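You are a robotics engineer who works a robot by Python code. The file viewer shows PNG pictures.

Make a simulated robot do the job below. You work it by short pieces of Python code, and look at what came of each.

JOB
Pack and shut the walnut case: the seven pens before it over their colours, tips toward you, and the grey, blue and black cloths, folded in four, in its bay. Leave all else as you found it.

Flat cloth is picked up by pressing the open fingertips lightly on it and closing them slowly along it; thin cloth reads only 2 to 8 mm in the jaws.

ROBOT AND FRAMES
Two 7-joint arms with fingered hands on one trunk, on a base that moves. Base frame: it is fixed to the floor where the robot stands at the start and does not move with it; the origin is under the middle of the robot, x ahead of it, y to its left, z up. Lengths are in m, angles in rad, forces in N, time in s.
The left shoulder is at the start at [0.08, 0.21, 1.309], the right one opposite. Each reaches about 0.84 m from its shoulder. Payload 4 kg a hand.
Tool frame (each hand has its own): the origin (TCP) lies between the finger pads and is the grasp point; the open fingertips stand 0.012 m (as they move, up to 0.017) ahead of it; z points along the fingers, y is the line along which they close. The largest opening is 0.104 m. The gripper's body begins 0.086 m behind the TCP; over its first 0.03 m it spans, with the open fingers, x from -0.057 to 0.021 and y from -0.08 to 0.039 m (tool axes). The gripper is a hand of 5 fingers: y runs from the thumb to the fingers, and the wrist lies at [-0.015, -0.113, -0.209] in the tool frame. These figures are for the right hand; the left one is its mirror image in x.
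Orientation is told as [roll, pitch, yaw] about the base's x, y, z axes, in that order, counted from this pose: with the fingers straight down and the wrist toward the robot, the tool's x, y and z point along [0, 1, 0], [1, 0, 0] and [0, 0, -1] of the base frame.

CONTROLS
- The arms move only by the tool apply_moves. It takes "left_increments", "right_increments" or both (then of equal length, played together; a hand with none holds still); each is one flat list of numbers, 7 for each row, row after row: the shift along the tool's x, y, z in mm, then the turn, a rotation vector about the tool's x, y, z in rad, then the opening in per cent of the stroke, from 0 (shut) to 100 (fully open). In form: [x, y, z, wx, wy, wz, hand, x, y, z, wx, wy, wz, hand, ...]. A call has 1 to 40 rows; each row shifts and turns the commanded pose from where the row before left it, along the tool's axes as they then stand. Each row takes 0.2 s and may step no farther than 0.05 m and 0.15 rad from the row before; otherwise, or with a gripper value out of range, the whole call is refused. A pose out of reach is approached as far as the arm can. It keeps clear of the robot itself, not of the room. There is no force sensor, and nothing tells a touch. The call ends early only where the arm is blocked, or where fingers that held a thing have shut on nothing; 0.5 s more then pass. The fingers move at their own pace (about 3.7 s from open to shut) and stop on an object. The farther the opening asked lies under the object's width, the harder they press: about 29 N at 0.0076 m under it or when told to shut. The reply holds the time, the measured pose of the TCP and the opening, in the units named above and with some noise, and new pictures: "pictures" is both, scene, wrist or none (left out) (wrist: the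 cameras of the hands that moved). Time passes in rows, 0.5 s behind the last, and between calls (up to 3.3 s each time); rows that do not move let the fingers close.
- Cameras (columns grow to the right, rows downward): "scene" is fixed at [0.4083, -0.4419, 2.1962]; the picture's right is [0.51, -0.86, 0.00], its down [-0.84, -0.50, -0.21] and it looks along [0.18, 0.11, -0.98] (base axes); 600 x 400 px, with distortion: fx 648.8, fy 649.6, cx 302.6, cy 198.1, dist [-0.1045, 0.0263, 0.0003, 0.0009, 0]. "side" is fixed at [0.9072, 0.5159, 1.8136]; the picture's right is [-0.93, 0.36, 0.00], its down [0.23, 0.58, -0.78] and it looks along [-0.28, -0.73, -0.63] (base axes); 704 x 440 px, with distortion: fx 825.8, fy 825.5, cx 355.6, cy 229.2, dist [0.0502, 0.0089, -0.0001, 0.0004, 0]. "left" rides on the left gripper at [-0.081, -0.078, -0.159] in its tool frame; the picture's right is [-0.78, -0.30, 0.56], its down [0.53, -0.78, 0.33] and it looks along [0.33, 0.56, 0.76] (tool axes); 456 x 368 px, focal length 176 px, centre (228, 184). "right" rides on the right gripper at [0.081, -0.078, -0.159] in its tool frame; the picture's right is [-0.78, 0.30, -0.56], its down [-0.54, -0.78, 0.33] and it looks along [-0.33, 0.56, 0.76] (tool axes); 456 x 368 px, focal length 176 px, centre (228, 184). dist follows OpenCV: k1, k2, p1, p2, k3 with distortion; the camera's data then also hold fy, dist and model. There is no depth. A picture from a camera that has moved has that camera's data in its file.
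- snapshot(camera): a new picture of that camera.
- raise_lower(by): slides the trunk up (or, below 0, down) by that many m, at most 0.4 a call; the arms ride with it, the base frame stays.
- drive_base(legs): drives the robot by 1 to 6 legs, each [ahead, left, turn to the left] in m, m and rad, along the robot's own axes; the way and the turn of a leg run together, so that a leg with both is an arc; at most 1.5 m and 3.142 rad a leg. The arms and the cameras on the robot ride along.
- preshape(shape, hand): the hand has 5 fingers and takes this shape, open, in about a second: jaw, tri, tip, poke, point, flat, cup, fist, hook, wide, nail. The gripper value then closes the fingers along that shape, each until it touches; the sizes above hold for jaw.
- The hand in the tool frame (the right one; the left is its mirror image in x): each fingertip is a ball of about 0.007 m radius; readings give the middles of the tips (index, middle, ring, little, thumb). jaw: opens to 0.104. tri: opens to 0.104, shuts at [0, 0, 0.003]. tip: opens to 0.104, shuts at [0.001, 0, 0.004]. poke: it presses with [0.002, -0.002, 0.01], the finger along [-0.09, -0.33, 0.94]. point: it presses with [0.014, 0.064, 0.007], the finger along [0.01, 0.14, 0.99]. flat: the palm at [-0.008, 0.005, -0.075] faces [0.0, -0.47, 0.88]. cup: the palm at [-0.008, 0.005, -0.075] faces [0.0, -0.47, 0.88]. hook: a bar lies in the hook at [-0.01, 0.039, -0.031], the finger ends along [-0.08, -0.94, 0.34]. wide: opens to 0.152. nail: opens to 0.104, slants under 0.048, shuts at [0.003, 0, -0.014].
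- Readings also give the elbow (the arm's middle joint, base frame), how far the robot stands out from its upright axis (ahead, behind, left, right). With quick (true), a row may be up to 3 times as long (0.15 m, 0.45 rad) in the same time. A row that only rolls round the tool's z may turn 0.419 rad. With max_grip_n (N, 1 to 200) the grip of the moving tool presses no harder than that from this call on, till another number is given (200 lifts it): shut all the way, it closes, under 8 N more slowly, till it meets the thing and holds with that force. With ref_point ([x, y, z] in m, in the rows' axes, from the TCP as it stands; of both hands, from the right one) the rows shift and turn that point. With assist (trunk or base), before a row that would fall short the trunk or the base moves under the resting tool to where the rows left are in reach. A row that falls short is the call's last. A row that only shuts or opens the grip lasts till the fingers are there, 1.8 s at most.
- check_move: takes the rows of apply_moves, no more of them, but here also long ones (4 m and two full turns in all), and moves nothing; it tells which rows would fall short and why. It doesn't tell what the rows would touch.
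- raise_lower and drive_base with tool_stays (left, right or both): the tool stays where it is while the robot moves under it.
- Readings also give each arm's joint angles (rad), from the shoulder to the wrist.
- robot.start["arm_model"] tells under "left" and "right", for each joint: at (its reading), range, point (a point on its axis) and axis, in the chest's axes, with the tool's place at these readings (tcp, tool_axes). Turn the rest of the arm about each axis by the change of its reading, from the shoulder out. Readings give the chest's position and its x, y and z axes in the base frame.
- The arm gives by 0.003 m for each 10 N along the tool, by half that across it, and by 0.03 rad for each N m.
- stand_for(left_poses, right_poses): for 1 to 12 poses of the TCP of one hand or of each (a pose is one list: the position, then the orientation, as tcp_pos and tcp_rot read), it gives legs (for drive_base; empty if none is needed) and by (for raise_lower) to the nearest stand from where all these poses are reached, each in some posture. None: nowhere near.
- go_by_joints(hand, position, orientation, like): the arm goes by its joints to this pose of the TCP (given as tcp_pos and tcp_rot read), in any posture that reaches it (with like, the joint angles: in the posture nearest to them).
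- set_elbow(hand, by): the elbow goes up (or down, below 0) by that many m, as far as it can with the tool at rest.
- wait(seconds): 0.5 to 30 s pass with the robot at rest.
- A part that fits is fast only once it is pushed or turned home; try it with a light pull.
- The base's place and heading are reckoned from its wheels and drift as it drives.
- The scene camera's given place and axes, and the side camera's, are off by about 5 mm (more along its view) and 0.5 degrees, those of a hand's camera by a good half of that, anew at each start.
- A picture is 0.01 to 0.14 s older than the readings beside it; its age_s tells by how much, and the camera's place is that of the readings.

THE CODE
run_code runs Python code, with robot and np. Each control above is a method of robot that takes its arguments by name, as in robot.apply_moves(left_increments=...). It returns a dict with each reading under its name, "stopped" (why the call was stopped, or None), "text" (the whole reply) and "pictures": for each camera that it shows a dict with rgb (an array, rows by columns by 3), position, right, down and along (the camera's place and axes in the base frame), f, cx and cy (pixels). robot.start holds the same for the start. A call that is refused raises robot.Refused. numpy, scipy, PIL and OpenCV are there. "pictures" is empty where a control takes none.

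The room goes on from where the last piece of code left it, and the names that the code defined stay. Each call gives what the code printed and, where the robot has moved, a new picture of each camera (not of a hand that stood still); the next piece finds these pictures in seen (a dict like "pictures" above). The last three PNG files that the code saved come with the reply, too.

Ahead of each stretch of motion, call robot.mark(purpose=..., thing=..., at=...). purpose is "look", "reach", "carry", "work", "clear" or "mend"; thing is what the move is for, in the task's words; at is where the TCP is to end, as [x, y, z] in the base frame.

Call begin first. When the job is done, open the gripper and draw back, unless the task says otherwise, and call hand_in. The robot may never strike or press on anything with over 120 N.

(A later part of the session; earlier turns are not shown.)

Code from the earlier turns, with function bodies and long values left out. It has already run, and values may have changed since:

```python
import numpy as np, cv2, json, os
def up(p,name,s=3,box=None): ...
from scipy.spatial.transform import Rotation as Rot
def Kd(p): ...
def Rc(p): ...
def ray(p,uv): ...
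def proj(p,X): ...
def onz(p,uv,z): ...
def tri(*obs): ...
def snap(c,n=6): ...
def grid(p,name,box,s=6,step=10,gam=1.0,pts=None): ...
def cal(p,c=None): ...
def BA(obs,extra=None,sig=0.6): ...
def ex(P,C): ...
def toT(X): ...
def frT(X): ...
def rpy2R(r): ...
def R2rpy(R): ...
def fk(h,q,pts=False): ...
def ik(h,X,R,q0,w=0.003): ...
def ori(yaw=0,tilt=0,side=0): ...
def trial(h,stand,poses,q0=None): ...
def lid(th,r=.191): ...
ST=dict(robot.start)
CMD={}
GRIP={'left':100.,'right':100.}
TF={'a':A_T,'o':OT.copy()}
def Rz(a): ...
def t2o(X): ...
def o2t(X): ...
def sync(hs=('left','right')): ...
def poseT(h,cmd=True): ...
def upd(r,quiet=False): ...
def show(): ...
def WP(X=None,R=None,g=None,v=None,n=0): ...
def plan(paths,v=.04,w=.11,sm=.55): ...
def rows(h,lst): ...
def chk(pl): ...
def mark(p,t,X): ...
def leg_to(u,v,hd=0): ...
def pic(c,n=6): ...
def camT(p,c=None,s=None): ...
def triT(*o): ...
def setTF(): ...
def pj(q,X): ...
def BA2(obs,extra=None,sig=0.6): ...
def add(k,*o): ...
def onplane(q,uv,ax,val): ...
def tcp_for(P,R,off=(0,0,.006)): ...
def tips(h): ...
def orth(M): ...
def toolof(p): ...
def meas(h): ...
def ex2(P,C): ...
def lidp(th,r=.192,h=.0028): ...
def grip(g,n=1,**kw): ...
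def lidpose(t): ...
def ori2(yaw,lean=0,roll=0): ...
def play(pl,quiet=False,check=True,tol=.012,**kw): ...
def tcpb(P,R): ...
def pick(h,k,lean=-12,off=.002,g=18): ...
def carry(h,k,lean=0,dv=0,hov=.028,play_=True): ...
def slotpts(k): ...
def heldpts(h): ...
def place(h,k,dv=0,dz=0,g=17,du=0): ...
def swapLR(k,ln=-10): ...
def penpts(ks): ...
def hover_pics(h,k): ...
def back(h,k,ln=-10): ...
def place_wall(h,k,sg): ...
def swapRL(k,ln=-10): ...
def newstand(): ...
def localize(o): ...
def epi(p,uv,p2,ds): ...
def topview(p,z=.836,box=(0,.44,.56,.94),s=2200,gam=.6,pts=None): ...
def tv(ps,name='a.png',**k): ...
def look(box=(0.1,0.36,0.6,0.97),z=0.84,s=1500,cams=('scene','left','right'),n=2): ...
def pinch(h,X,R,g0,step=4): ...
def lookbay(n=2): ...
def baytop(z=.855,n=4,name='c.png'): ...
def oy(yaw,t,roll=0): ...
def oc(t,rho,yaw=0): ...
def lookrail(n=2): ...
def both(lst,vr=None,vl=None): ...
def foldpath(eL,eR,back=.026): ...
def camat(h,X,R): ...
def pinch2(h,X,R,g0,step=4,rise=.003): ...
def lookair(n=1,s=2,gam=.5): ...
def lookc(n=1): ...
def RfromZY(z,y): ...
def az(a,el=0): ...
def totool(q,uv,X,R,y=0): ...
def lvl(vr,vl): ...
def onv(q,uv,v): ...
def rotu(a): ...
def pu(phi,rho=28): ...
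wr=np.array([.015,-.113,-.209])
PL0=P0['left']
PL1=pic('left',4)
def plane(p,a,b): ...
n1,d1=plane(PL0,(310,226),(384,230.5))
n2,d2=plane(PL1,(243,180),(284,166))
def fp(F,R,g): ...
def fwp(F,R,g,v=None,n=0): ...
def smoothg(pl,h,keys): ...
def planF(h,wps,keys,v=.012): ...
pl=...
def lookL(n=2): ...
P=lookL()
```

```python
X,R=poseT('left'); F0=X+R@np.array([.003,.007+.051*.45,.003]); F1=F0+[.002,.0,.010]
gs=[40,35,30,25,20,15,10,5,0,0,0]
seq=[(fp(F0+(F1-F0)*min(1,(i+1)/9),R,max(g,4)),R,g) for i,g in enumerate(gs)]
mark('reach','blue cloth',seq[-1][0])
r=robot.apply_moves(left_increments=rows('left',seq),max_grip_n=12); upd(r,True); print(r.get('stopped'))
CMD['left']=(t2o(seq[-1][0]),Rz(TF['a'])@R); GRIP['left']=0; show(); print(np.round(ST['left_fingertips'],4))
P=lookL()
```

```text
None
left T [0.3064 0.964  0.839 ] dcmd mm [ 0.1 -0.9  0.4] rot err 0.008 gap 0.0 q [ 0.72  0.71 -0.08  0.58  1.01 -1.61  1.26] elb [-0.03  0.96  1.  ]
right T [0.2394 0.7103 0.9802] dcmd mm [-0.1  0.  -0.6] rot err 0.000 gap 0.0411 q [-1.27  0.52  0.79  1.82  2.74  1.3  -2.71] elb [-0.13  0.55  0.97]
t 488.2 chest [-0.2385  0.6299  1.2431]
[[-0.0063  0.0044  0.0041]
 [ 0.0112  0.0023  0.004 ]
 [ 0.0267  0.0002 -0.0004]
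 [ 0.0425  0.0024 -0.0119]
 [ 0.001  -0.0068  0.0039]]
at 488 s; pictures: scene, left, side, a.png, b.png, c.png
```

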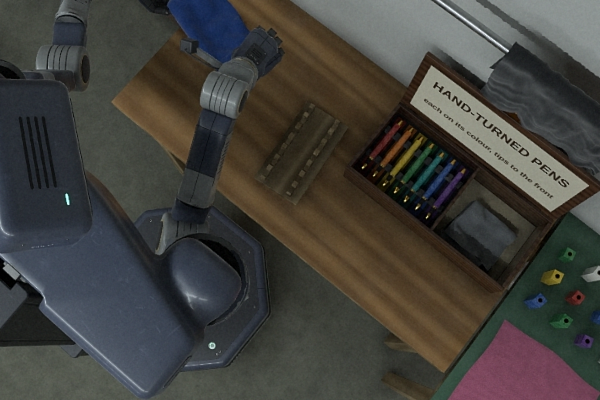

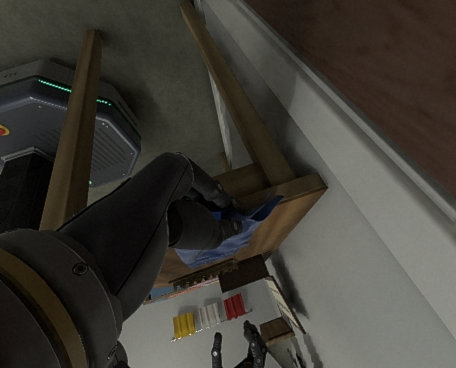

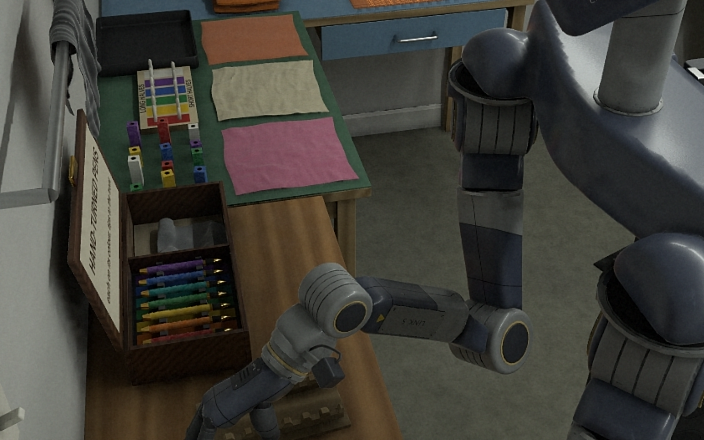

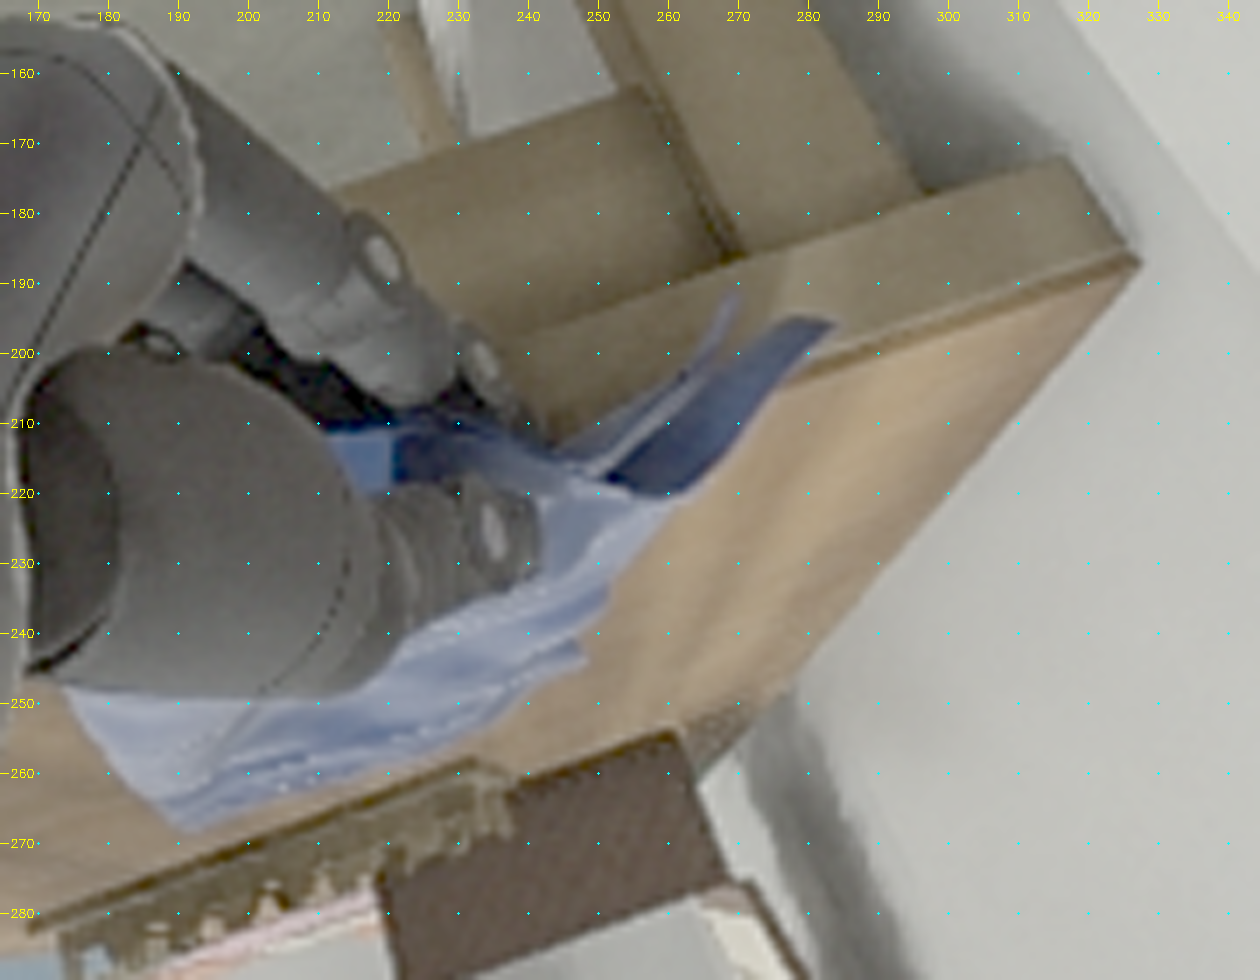

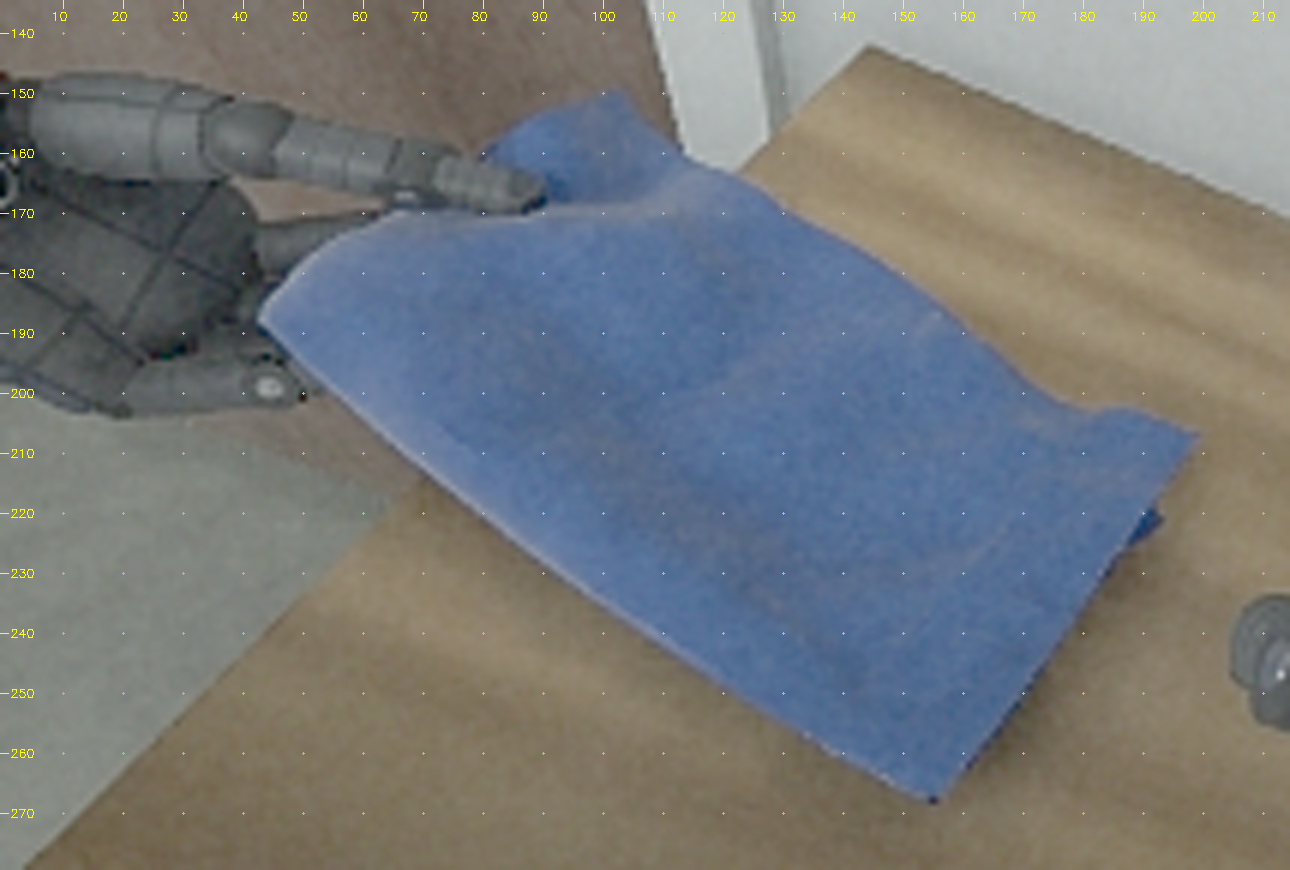

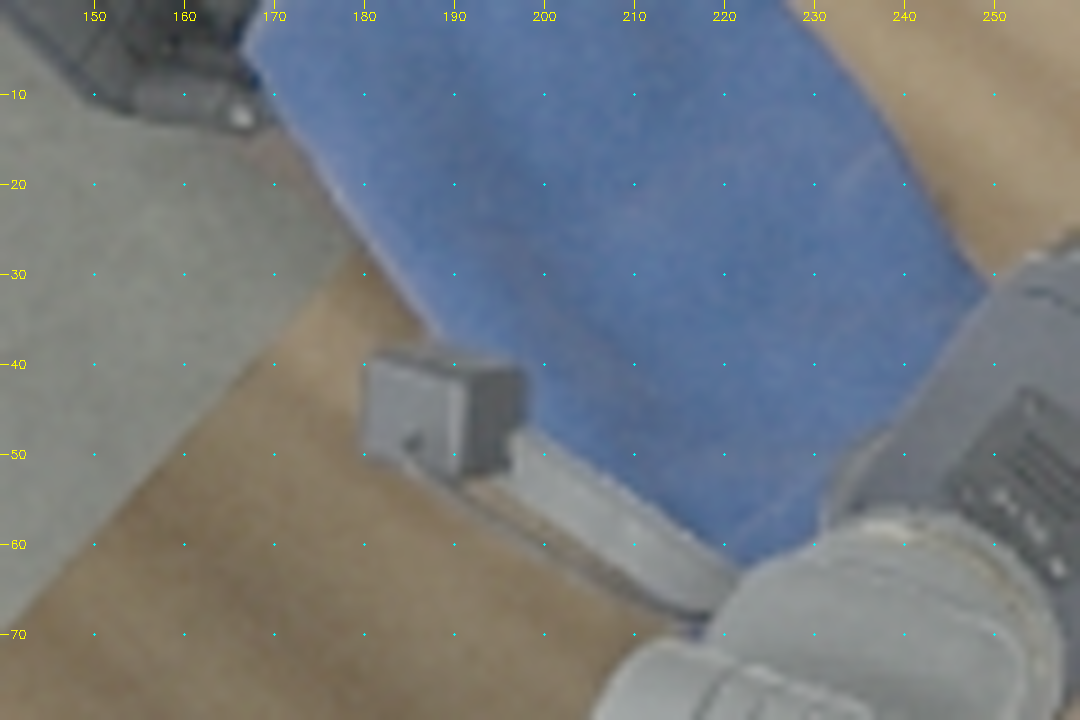

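```python
XL,RL=poseT('left')
ax=az(-13,0)
def rf(phi,dr=0): return Rot.from_rotvec(ax*np.radians(phi)).as_matrix()@RL@Rot.from_euler('y',dr,degrees=True).as_matrix()
print(RL[:,2].round(2),(RL@Rot.from_euler('y',5,degrees=True).as_matrix())[:,2].round(2))
L=[WP([0.302,0.948,0.875],rf(28,1),g=0,v=.012),WP([0.293,0.908,0.905],rf(58,3),g=0,v=.012),WP([0.283,0.862,0.912],rf(84,5),g=0,v=.012),WP([0.273,0.816,0.896],rf(102,6),g=0,v=.012),WP([0.266,0.786,0.876],rf(108,6),g=0,v=.008)]
Rr=[WP([0.21,0.62,1.01],oc(14,19,3)),WP([0.185,0.53,1.04],oc(20,18,8)),WP([0.17,0.47,1.055],oc(24,18,14)),WP([0.16,0.45,1.06],oc(25,18,18)),WP([0.16,0.445,1.06],oc(25,18,20))]
pl=plan({'left':L,'right':Rr},w=.10); chk(pl)
for X,R,g in pl['left'][2::3]+[pl['left'][-1]]:
    print((X+np.array([[-.006,.004,.004],[.027,0,0],[.043,.002,-.012],[-.081,-.078,-.159],wr])@R.T).round(3).tolist())
print(R[:,1].round(2),R[:,2].round(2))
trial('left',np.array([-0.2385,0.63,1.243]),[(w['X'],w['R']) for w in L],np.array(ST['left_joint angles']))
```

```text
[ 0.47 -0.88  0.08] [ 0.39 -0.92  0.08]
26 rows: right hand would fall short: row 6, 7, 8, 9, 10, 11, 12, 13, 14, 15, 16, 17, 18, 19, 20, 25 (row 6: joint 5, 7 at its end (1 is at the shoulder); short by 0.02 m and 0.035 rad; another posture of the arm reaches the last pose; with assist the robot looks for a place from which the rows are in reach)
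left fingertips at the last pose, as now bent (base frame): [[0.881, -0.004, 0.877], [0.868, 0.001, 0.867], [0.854, 0.007, 0.861], [0.836, 0.017, 0.862], [0.871, -0.012, 0.87]]
right fingertips at the last pose, as now bent (base frame): [[0.736, -0.311, 1.067], [0.741, -0.327, 1.062], [0.745, -0.344, 1.061], [0.747, -0.361, 1.068], [0.688, -0.326, 1.042]]
[[0.312, 0.957, 0.85], [0.281, 0.945, 0.851], [0.261, 0.949, 0.849], [0.299, 1.126, 0.951], [0.189, 1.123, 0.981]]
[[0.309, 0.947, 0.872], [0.278, 0.936, 0.868], [0.259, 0.941, 0.865], [0.29, 1.082, 1.015], [0.179, 1.072, 1.036]]
[[0.305, 0.927, 0.889], [0.274, 0.918, 0.881], [0.254, 0.923, 0.878], [0.279, 1.016, 1.063], [0.166, 1.003, 1.075]]
[[0.3, 0.904, 0.904], [0.269, 0.898, 0.892], [0.25, 0.904, 0.89], [0.265, 0.941, 1.095], [0.152, 0.928, 1.097]]
[[0.293, 0.875, 0.91], [0.263, 0.873, 0.895], [0.244, 0.88, 0.894], [0.25, 0.857, 1.101], [0.137, 0.846, 1.095]]
[[0.287, 0.844, 0.905], [0.257, 0.846, 0.889], [0.238, 0.853, 0.89], [0.236, 0.781, 1.085], [0.123, 0.772, 1.072]]
[[0.28, 0.814, 0.894], [0.251, 0.82, 0.878], [0.232, 0.826, 0.879], [0.224, 0.72, 1.058], [0.112, 0.714, 1.039]]
[[0.276, 0.795, 0.882], [0.247, 0.802, 0.866], [0.228, 0.808, 0.867], [0.217, 0.69, 1.038], [0.105, 0.686, 1.018]]
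[[0.274, 0.788, 0.877], [0.245, 0.795, 0.861], [0.226, 0.801, 0.862], [0.214, 0.679, 1.031], [0.103, 0.675, 1.009]]
[0.24 0.94 0.23] [ 0.6   0.04 -0.8 ]
left [0.302 0.948 0.875] err 0.0001 [ 0.73  0.48 -0.19  1.26  0.73 -1.55  1.41] elbow [-0.07  0.92  0.97] wrist [0.18 1.07 1.04]
left [0.293 0.908 0.905] err 0.0001 [ 0.61  0.31 -0.36  1.71  0.25 -1.48  1.54] elbow [-0.1   0.89  0.95] wrist [0.16 0.94 1.1 ]
left [0.283 0.862 0.912] err 0.0001 [ 0.42  0.19 -0.57  1.85 -0.35 -1.44  1.71] elbow [-0.13  0.87  0.95] wrist [0.13 0.82 1.09]
left [0.273 0.816 0.896] err 0.0001 [ 0.24  0.15 -0.74  1.73 -0.79 -1.48  1.93] elbow [-0.13  0.86  0.94] wrist [0.11 0.72 1.04]
left [0.266 0.786 0.876] err 0.0000 [ 0.13  0.17 -0.79  1.6  -0.91 -1.54  2.07] elbow [-0.13  0.86  0.94] wrist [0.1  0.67 1.01]
at 488 s; pictures: scene, side
```

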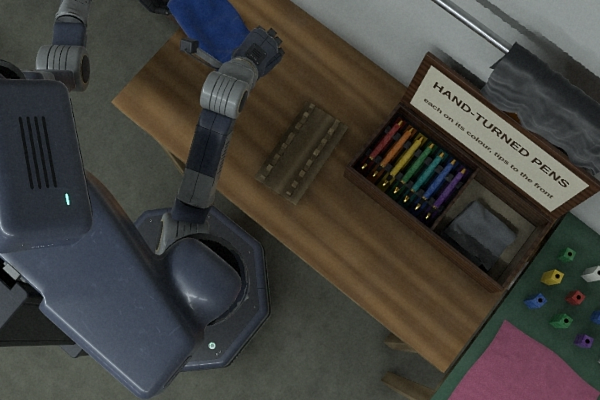

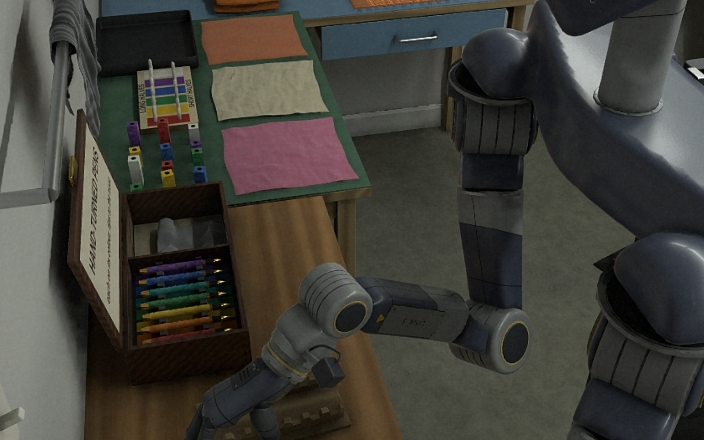

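```python
opts={'A':[WP([0.21,0.64,1.02],oc(22,28,-8)),WP([0.19,0.55,1.06],oc(42,32,-8)),WP([0.18,0.48,1.09],oc(58,34,-5)),WP([0.17,0.45,1.10],oc(62,35,-3)),WP([0.17,0.44,1.10],oc(64,35,-3))],
      'B':[WP([0.21,0.63,1.0],oc(16,28,-15)),WP([0.19,0.54,1.02],oc(24,34,-22)),WP([0.17,0.47,1.04],oc(28,38,-22)),WP([0.16,0.45,1.05],oc(30,38,-22)),WP([0.16,0.44,1.05],oc(30,38,-22))],
      'C':[WP([0.21,0.63,1.01],oc(18,30,-5)),WP([0.19,0.54,1.03],oc(28,38,-5)),WP([0.17,0.47,1.05],oc(35,42,-5)),WP([0.16,0.45,1.06],oc(38,42,-5)),WP([0.16,0.44,1.06],oc(40,42,-5))]}
for k,o in opts.items():
    pl=plan({'left':L,'right':o},w=.10); print(k,chk(pl)['text'][:0])
    trial('right',np.array([-0.2385,0.63,1.243]),[(w['X'],w['R']) for w in o],np.array(ST['right_joint angles']))
```

```text
26 rows: every row is in reach
left fingertips at the last pose, as now bent (base frame): [[0.881, -0.004, 0.877], [0.868, 0.001, 0.867], [0.854, 0.007, 0.861], [0.836, 0.017, 0.862], [0.871, -0.012, 0.87]]
right fingertips at the last pose, as now bent (base frame): [[0.735, -0.325, 1.122], [0.74, -0.341, 1.117], [0.742, -0.358, 1.114], [0.738, -0.376, 1.117], [0.712, -0.326, 1.07]]
A 
right [0.21 0.64 1.02] err 0.0001 [-1.3   0.1   0.71  2.16  2.81  1.13 -2.41] elbow [-0.17  0.44  0.94] wrist [0.02 0.55 1.14]
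right [0.19 0.55 1.06] err 0.0001 [-1.13 -0.5   0.66  2.35  2.78  0.57 -2.1 ] elbow [-0.24  0.28  0.99] wrist [-0.02  0.46  1.11]
right [0.18 0.48 1.09] err 0.0001 [-0.85 -0.74  0.75  2.28  2.66 -0.09 -1.87] elbow [-0.31  0.27  1.03] wrist [-0.03  0.37  1.08]
right [0.17 0.45 1.1 ] err 0.0000 [-0.75 -0.76  0.85  2.22  2.56 -0.35 -1.68] elbow [-0.33  0.29  1.03] wrist [-0.03  0.33  1.08]
right [0.17 0.44 1.1 ] err 0.0000 [-0.66 -0.69  0.85  2.19  2.45 -0.46 -1.6 ] elbow [-0.33  0.31  1.02] wrist [-0.03  0.32  1.07]
26 rows: every row is in reach
left fingertips at the last pose, as now bent (base frame): [[0.881, -0.004, 0.877], [0.868, 0.001, 0.867], [0.854, 0.007, 0.861], [0.836, 0.017, 0.862], [0.871, -0.012, 0.87]]
right fingertips at the last pose, as now bent (base frame): [[0.735, -0.334, 1.061], [0.733, -0.348, 1.052], [0.728, -0.364, 1.046], [0.719, -0.38, 1.047], [0.692, -0.314, 1.031]]
B 
right [0.21 0.63 1.  ] err 0.0001 [-1.32  0.12  0.72  2.12  2.72  1.23 -2.29] elbow [-0.17  0.45  0.94] wrist [0.03 0.56 1.14]
right [0.19 0.54 1.02] err 0.0001 [-1.17 -0.32  0.63  2.34  2.75  1.02 -1.99] elbow [-0.21  0.32  0.96] wrist [-0.02  0.48  1.12]
right [0.17 0.47 1.04] err 0.0003 [-1.19 -0.86  0.81  2.44  2.84  0.7  -1.62] elbow [-0.26  0.21  1.06] wrist [-0.04  0.4   1.12]
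right [0.16 0.45 1.05] err 0.0001 [-1.11 -0.98  0.81  2.47  2.82  0.59 -1.55] elbow [-0.29  0.2   1.09] wrist [-0.06  0.39  1.13]
right [0.16 0.44 1.05] err 0.0001 [-1.1  -1.03  0.84  2.46  2.83  0.55 -1.5 ] elbow [-0.29  0.19  1.1 ] wrist [-0.06  0.38  1.13]
26 rows: right hand would fall short: row 5, 6, 7, 8, 9, 10, 11, 12, 13, 14, 15, 16, 18, 21, 25 (row 5: joint 5, 7 at its end (1 is at the shoulder); short by 0.01 m and 0.035 rad; another posture of the arm reaches the last pose; with assist the robot looks for a place from which the rows are in reach)
left fingertips at the last pose, as now bent (base frame): [[0.881, -0.004, 0.877], [0.868, 0.001, 0.867], [0.854, 0.007, 0.861], [0.836, 0.017, 0.862], [0.871, -0.012, 0.87]]
right fingertips at the last pose, as now bent (base frame): [[0.733, -0.326, 1.076], [0.736, -0.34, 1.067], [0.738, -0.356, 1.06], [0.735, -0.375, 1.061], [0.692, -0.321, 1.037]]
C 
right [0.21 0.63 1.01] err 0.0144 [-1.83  0.58  1.54  2.15  2.84  1.07 -2.98] elbow [-0.22  0.57  0.99] wrist [0.03 0.55 1.15]
right [0.19 0.54 1.03] err 0.0707 [-1.85  0.51  1.6   2.36  2.84  1.17 -2.98] elbow [-0.22  0.56  0.98] wrist [0.   0.5  1.18]
right [0.17 0.47 1.05] err 0.1096 [-1.85  0.44  1.64  2.52  2.84  1.26 -2.98] elbow [-0.21  0.54  0.97] wrist [-0.03  0.47  1.2 ]
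right [0.16 0.45 1.06] err 0.1188 [-1.85  0.41  1.65  2.55  2.84  1.25 -2.98] elbow [-0.21  0.53  0.97] wrist [-0.04  0.46  1.2 ]
right [0.16 0.44 1.06] err 0.1254 [-1.85  0.4   1.66  2.55  2.84  1.24 -2.98] elbow [-0.21  0.53  0.97] wrist [-0.04  0.46  1.2 ]
at 488 s; pictures: scene, side
```

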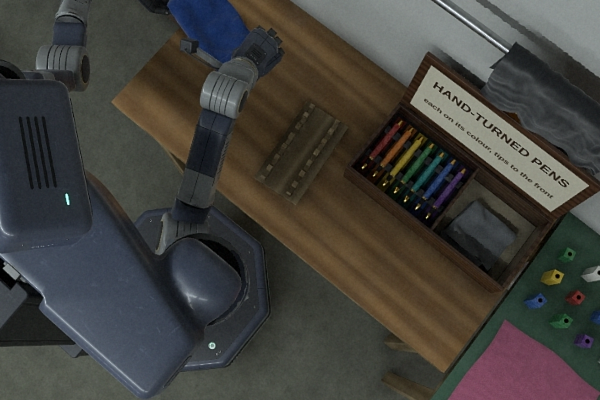

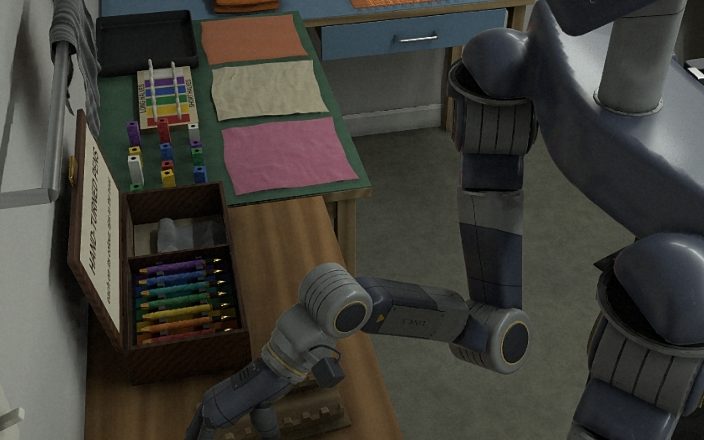

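```python
pl=plan({'left':L,'right':opts['A']},w=.10)
mark('work','blue cloth',L[-1]['X'])
play(pl,True); show(); print(np.round(ST['left_fingertips'],4))
P=look(box=(0.14,0.40,0.68,0.96),z=0.845,s=2000)
```

```text
left T [0.2672 0.7852 0.8766] dcmd mm [ 1.2 -0.8  0.6] rot err 0.007 gap 0.0 q [ 0.15  0.2  -0.85  1.59 -0.88 -1.55  2.08] elb [-0.12  0.86  0.95]
right T [0.1708 0.4395 1.0971] dcmd mm [ 0.8 -0.5 -2.9] rot err 0.007 gap 0.0411 q [-0.59 -0.7   0.81  2.2   2.44 -0.48 -1.61] elb [-0.33  0.31  1.02]
t 494.3 chest [-0.2397  0.6274  1.2433]
[[-0.0063  0.0044  0.0041]
 [ 0.0112  0.0023  0.004 ]
 [ 0.0267  0.0002 -0.0004]
 [ 0.0425  0.0024 -0.0119]
 [ 0.001  -0.0068  0.0039]]
at 495 s; pictures: scene, right, left, side, a.png, b.png
```

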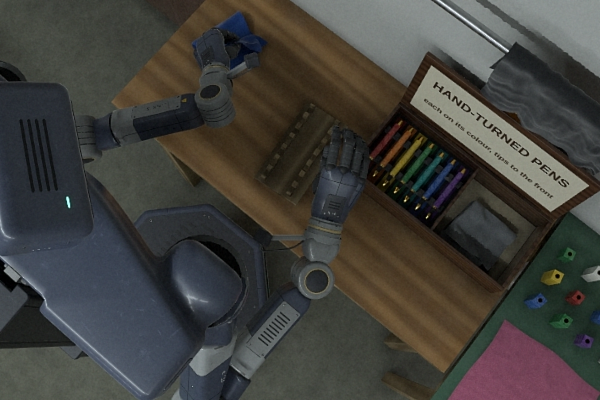

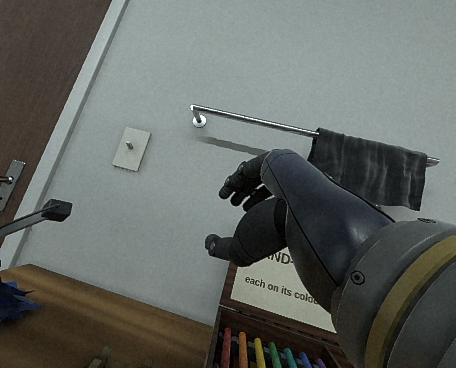

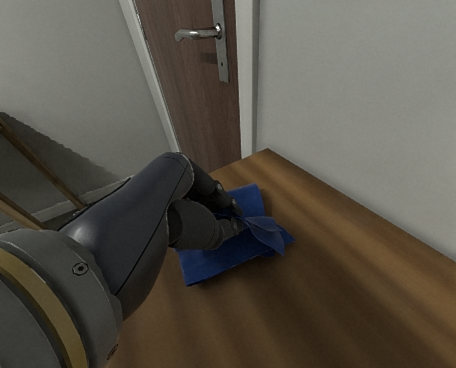

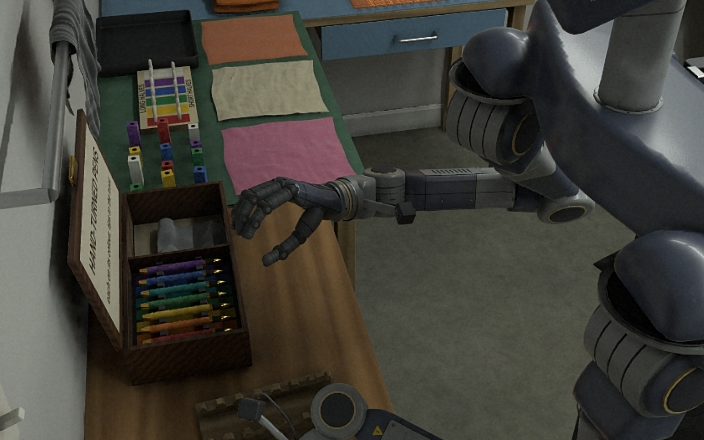

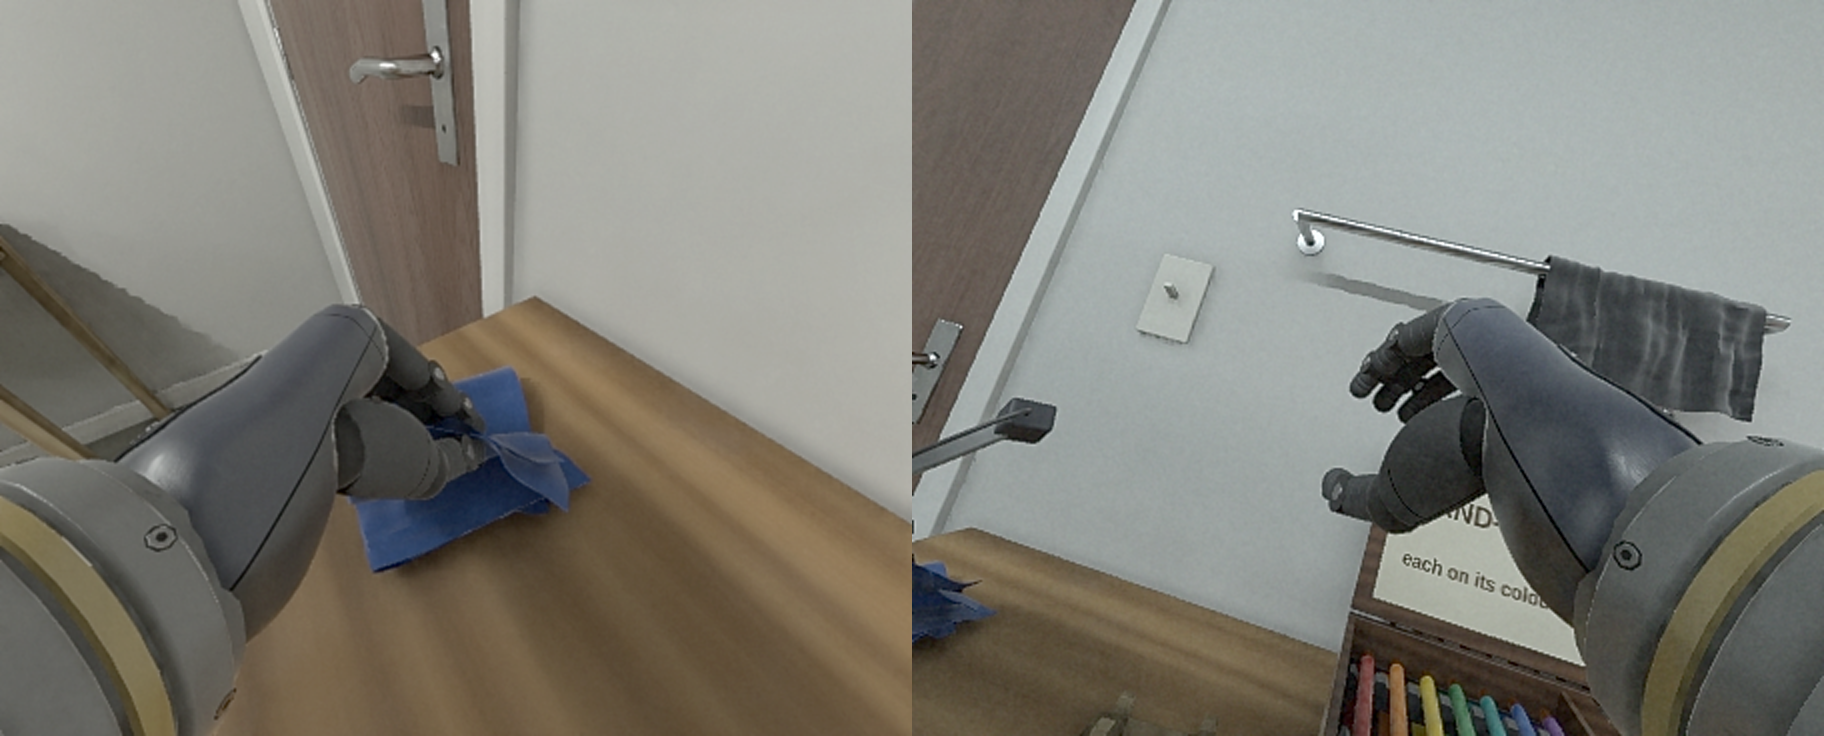

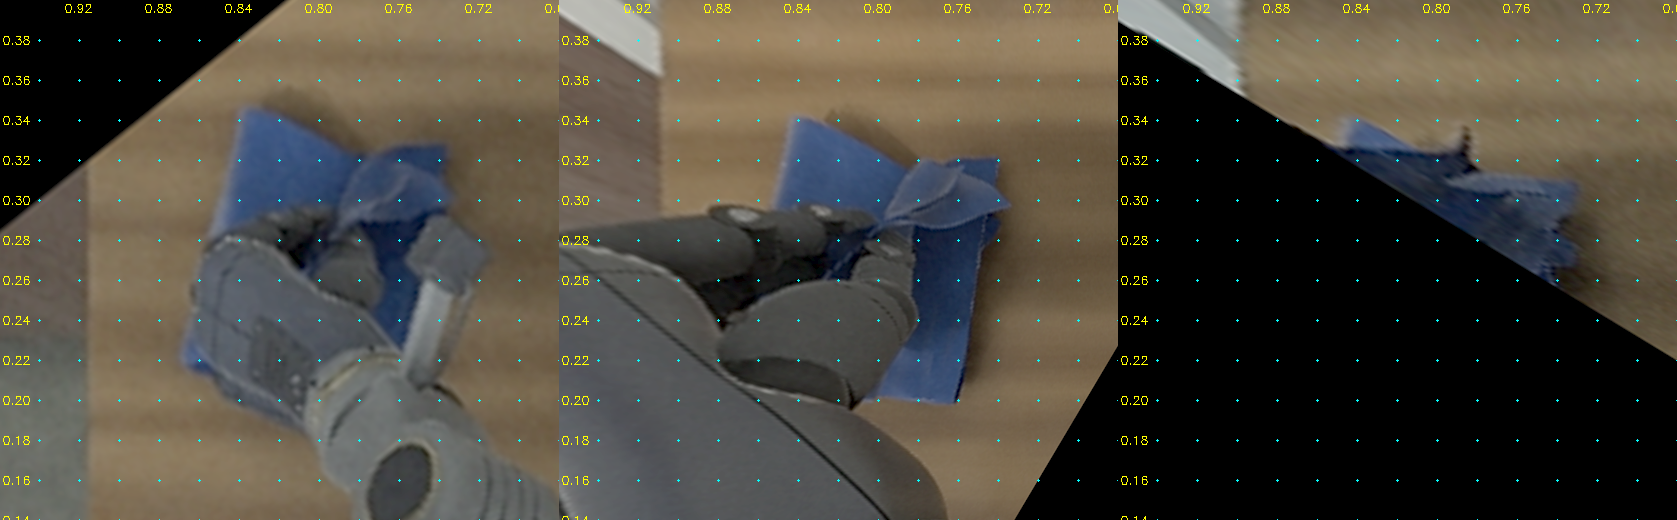

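```python
XL,RL=poseT('left'); e=az(-103,0)
pl=plan({'left':[WP(XL+e*.013+[0,0,-.002],RL,g=26,n=5),WP(XL+e*.030+[0,0,-.001],RL,g=26,v=.007),WP(XL+e*.036+[0,0,.02],RL,g=30,v=.012)]})
mark('clear','blue cloth',XL+e*.036+[0,0,.085])
play(pl,True)
r=robot.raise_lower(by=0.065); upd(r,True); print(r.get('stopped')); sync(); show()
P=look(box=(0.14,0.40,0.68,0.96),z=0.85,s=2400,cams=('scene','left'))
```

```text
None
left T [0.2589 0.7504 0.9608] dcmd mm [0. 0. 0.] rot err 0.000 gap 0.0299 q [ 0.05  0.29 -0.9   1.59 -0.83 -1.72  2.13] elb [-0.09  0.86  1.02]
right T [0.1717 0.4393 1.1612] dcmd mm [0. 0. 0.] rot err 0.000 gap 0.0411 q [-0.59 -0.7   0.81  2.19  2.45 -0.48 -1.61] elb [-0.33  0.32  1.09]
t 499.3 chest [-0.2396  0.6274  1.3091]
at 499 s; pictures: scene, right, left, side, a.png, b.png
```

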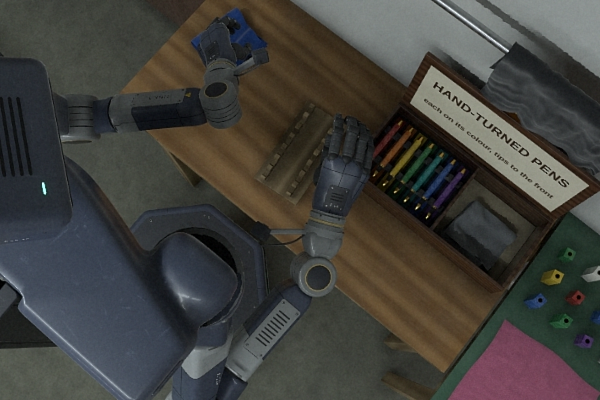

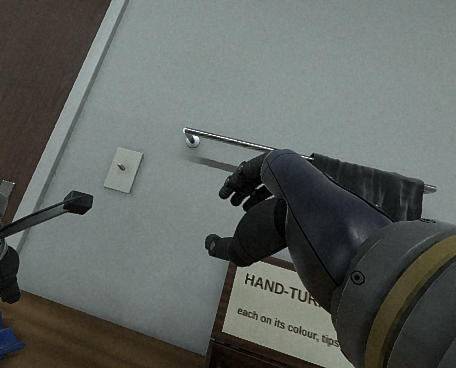

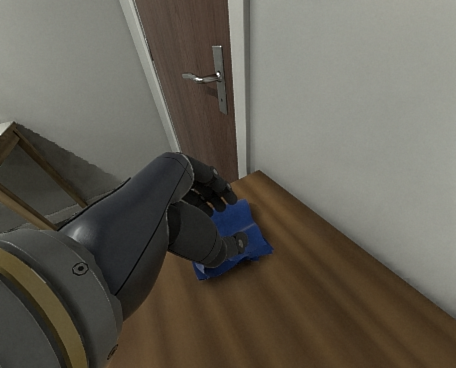

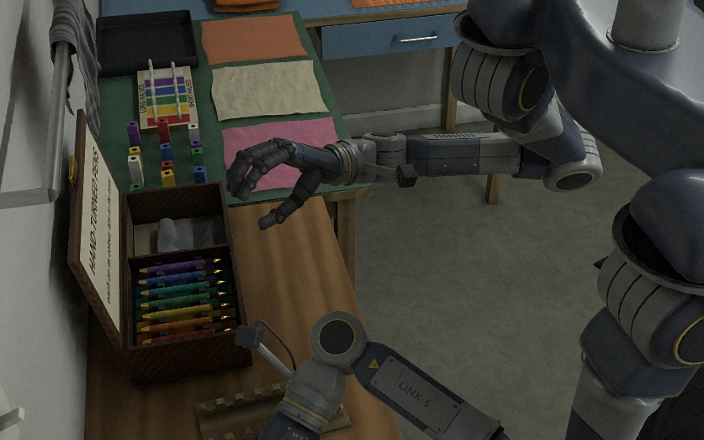

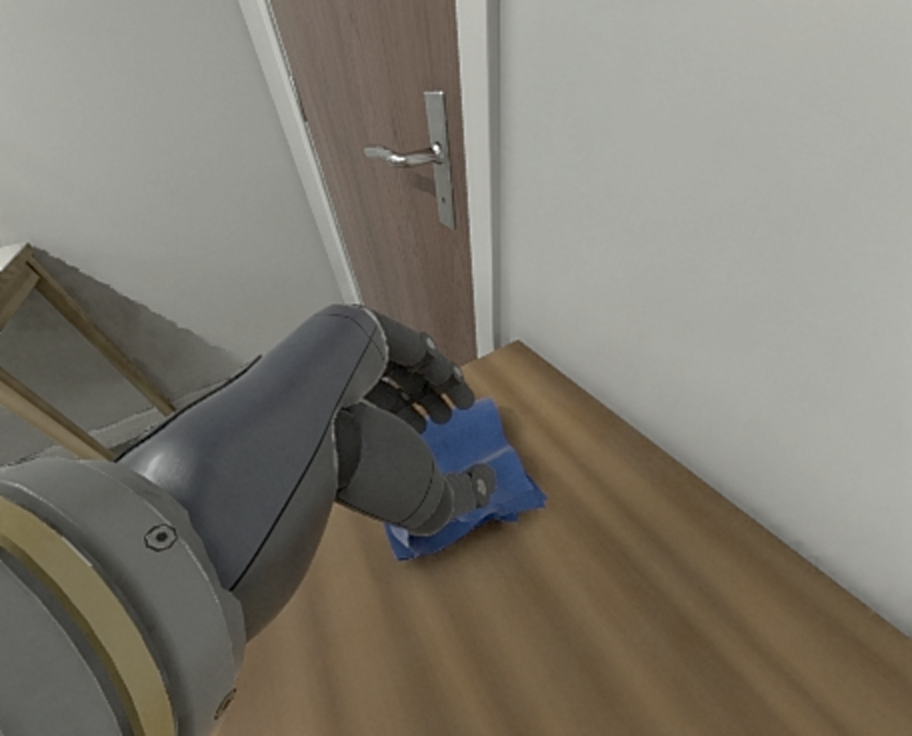

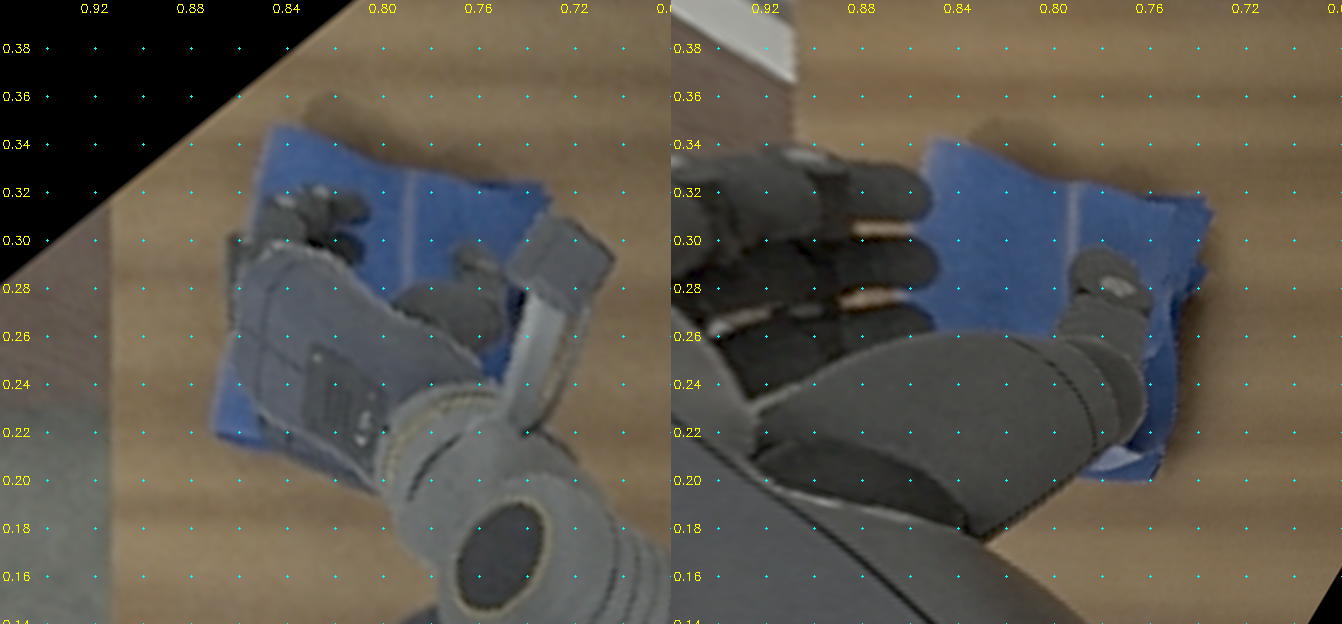

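```python
Sp=np.array([0.282,0.860,0]); nn=az(79,0)
Rk=Rz(np.radians(-11))@pu(86,3)
Xk=Sp-0.012*nn+[0,0,0.90]
pl=plan({'left':[WP([0.275,0.82,0.94],Rz(np.radians(-11))@pu(90,12),g=42),WP(Xk,Rk,g=42,v=.02)]})
chk(pl)
chk(plan({'left':[WP([0.275,0.82,0.94],Rz(np.radians(-11))@pu(90,12),g=42),WP(Xk,Rk,g=42,v=.02),WP(Xk-[0,0,.056]),WP(Xk-[0,0,.056]-.022*nn),WP(Xk+[-.02,-.02,.05])]}))
```

```text
9 rows: every row is in reach
left fingertips at the last pose, as now bent (base frame): [[0.91, 0.074, 0.895], [0.894, 0.079, 0.894], [0.878, 0.086, 0.897], [0.865, 0.094, 0.909], [0.888, 0.033, 0.899]]
14 rows: every row is in reach
left fingertips at the last pose, as now bent (base frame): [[0.887, 0.057, 0.945], [0.871, 0.062, 0.944], [0.855, 0.069, 0.947], [0.842, 0.077, 0.959], [0.865, 0.017, 0.949]]
at 499 s; pictures: scene, side
```

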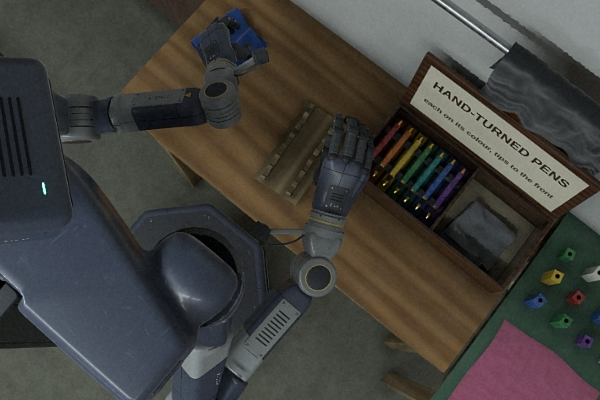

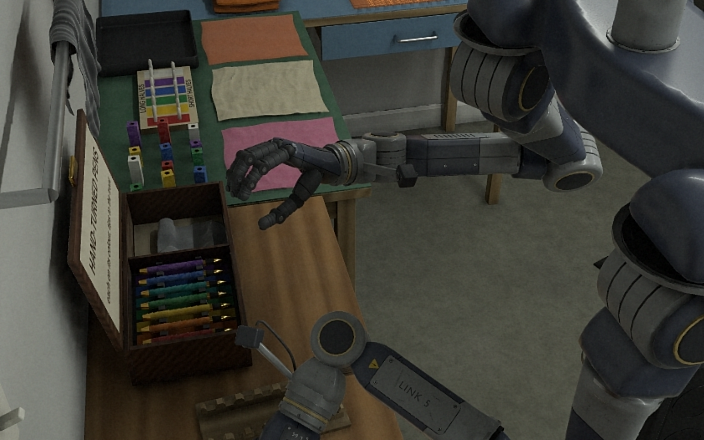

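```python
mark('reach','blue cloth',Xk)
Pa=P
play(pl,True); show()
P=look(box=(0.16,0.38,0.70,0.94),z=0.848,s=2800,cams=('scene','left'),n=3)
grid(camT(P['left']),'a.png',(170,140,330,300),s=7,gam=.45,pts=list(tips('left')))
print(tips('left').round(3),camT(P['left'])['position'])
```

```text
left T [0.2802 0.8484 0.9015] dcmd mm [0.5 0.1 1.5] rot err 0.005 gap 0.0424 q [ 0.16  0.53 -0.6   1.32 -0.3  -1.8   1.68] elb [-0.03  0.88  1.04]
right T [0.171  0.4398 1.1618] dcmd mm [-0.7  0.5  0.6] rot err 0.001 gap 0.0411 q [-0.58 -0.7   0.81  2.19  2.45 -0.49 -1.61] elb [-0.33  0.32  1.09]
t 501.4 chest [-0.2392  0.6276  1.309 ]
[[0.292 0.876 0.895]
 [0.275 0.878 0.896]
 [0.259 0.883 0.898]
 [0.244 0.887 0.91 ]
 [0.274 0.818 0.9  ]] [0.337  0.7716 1.0675]
at 501 s; pictures: scene, left, side, b.png, a.png
```

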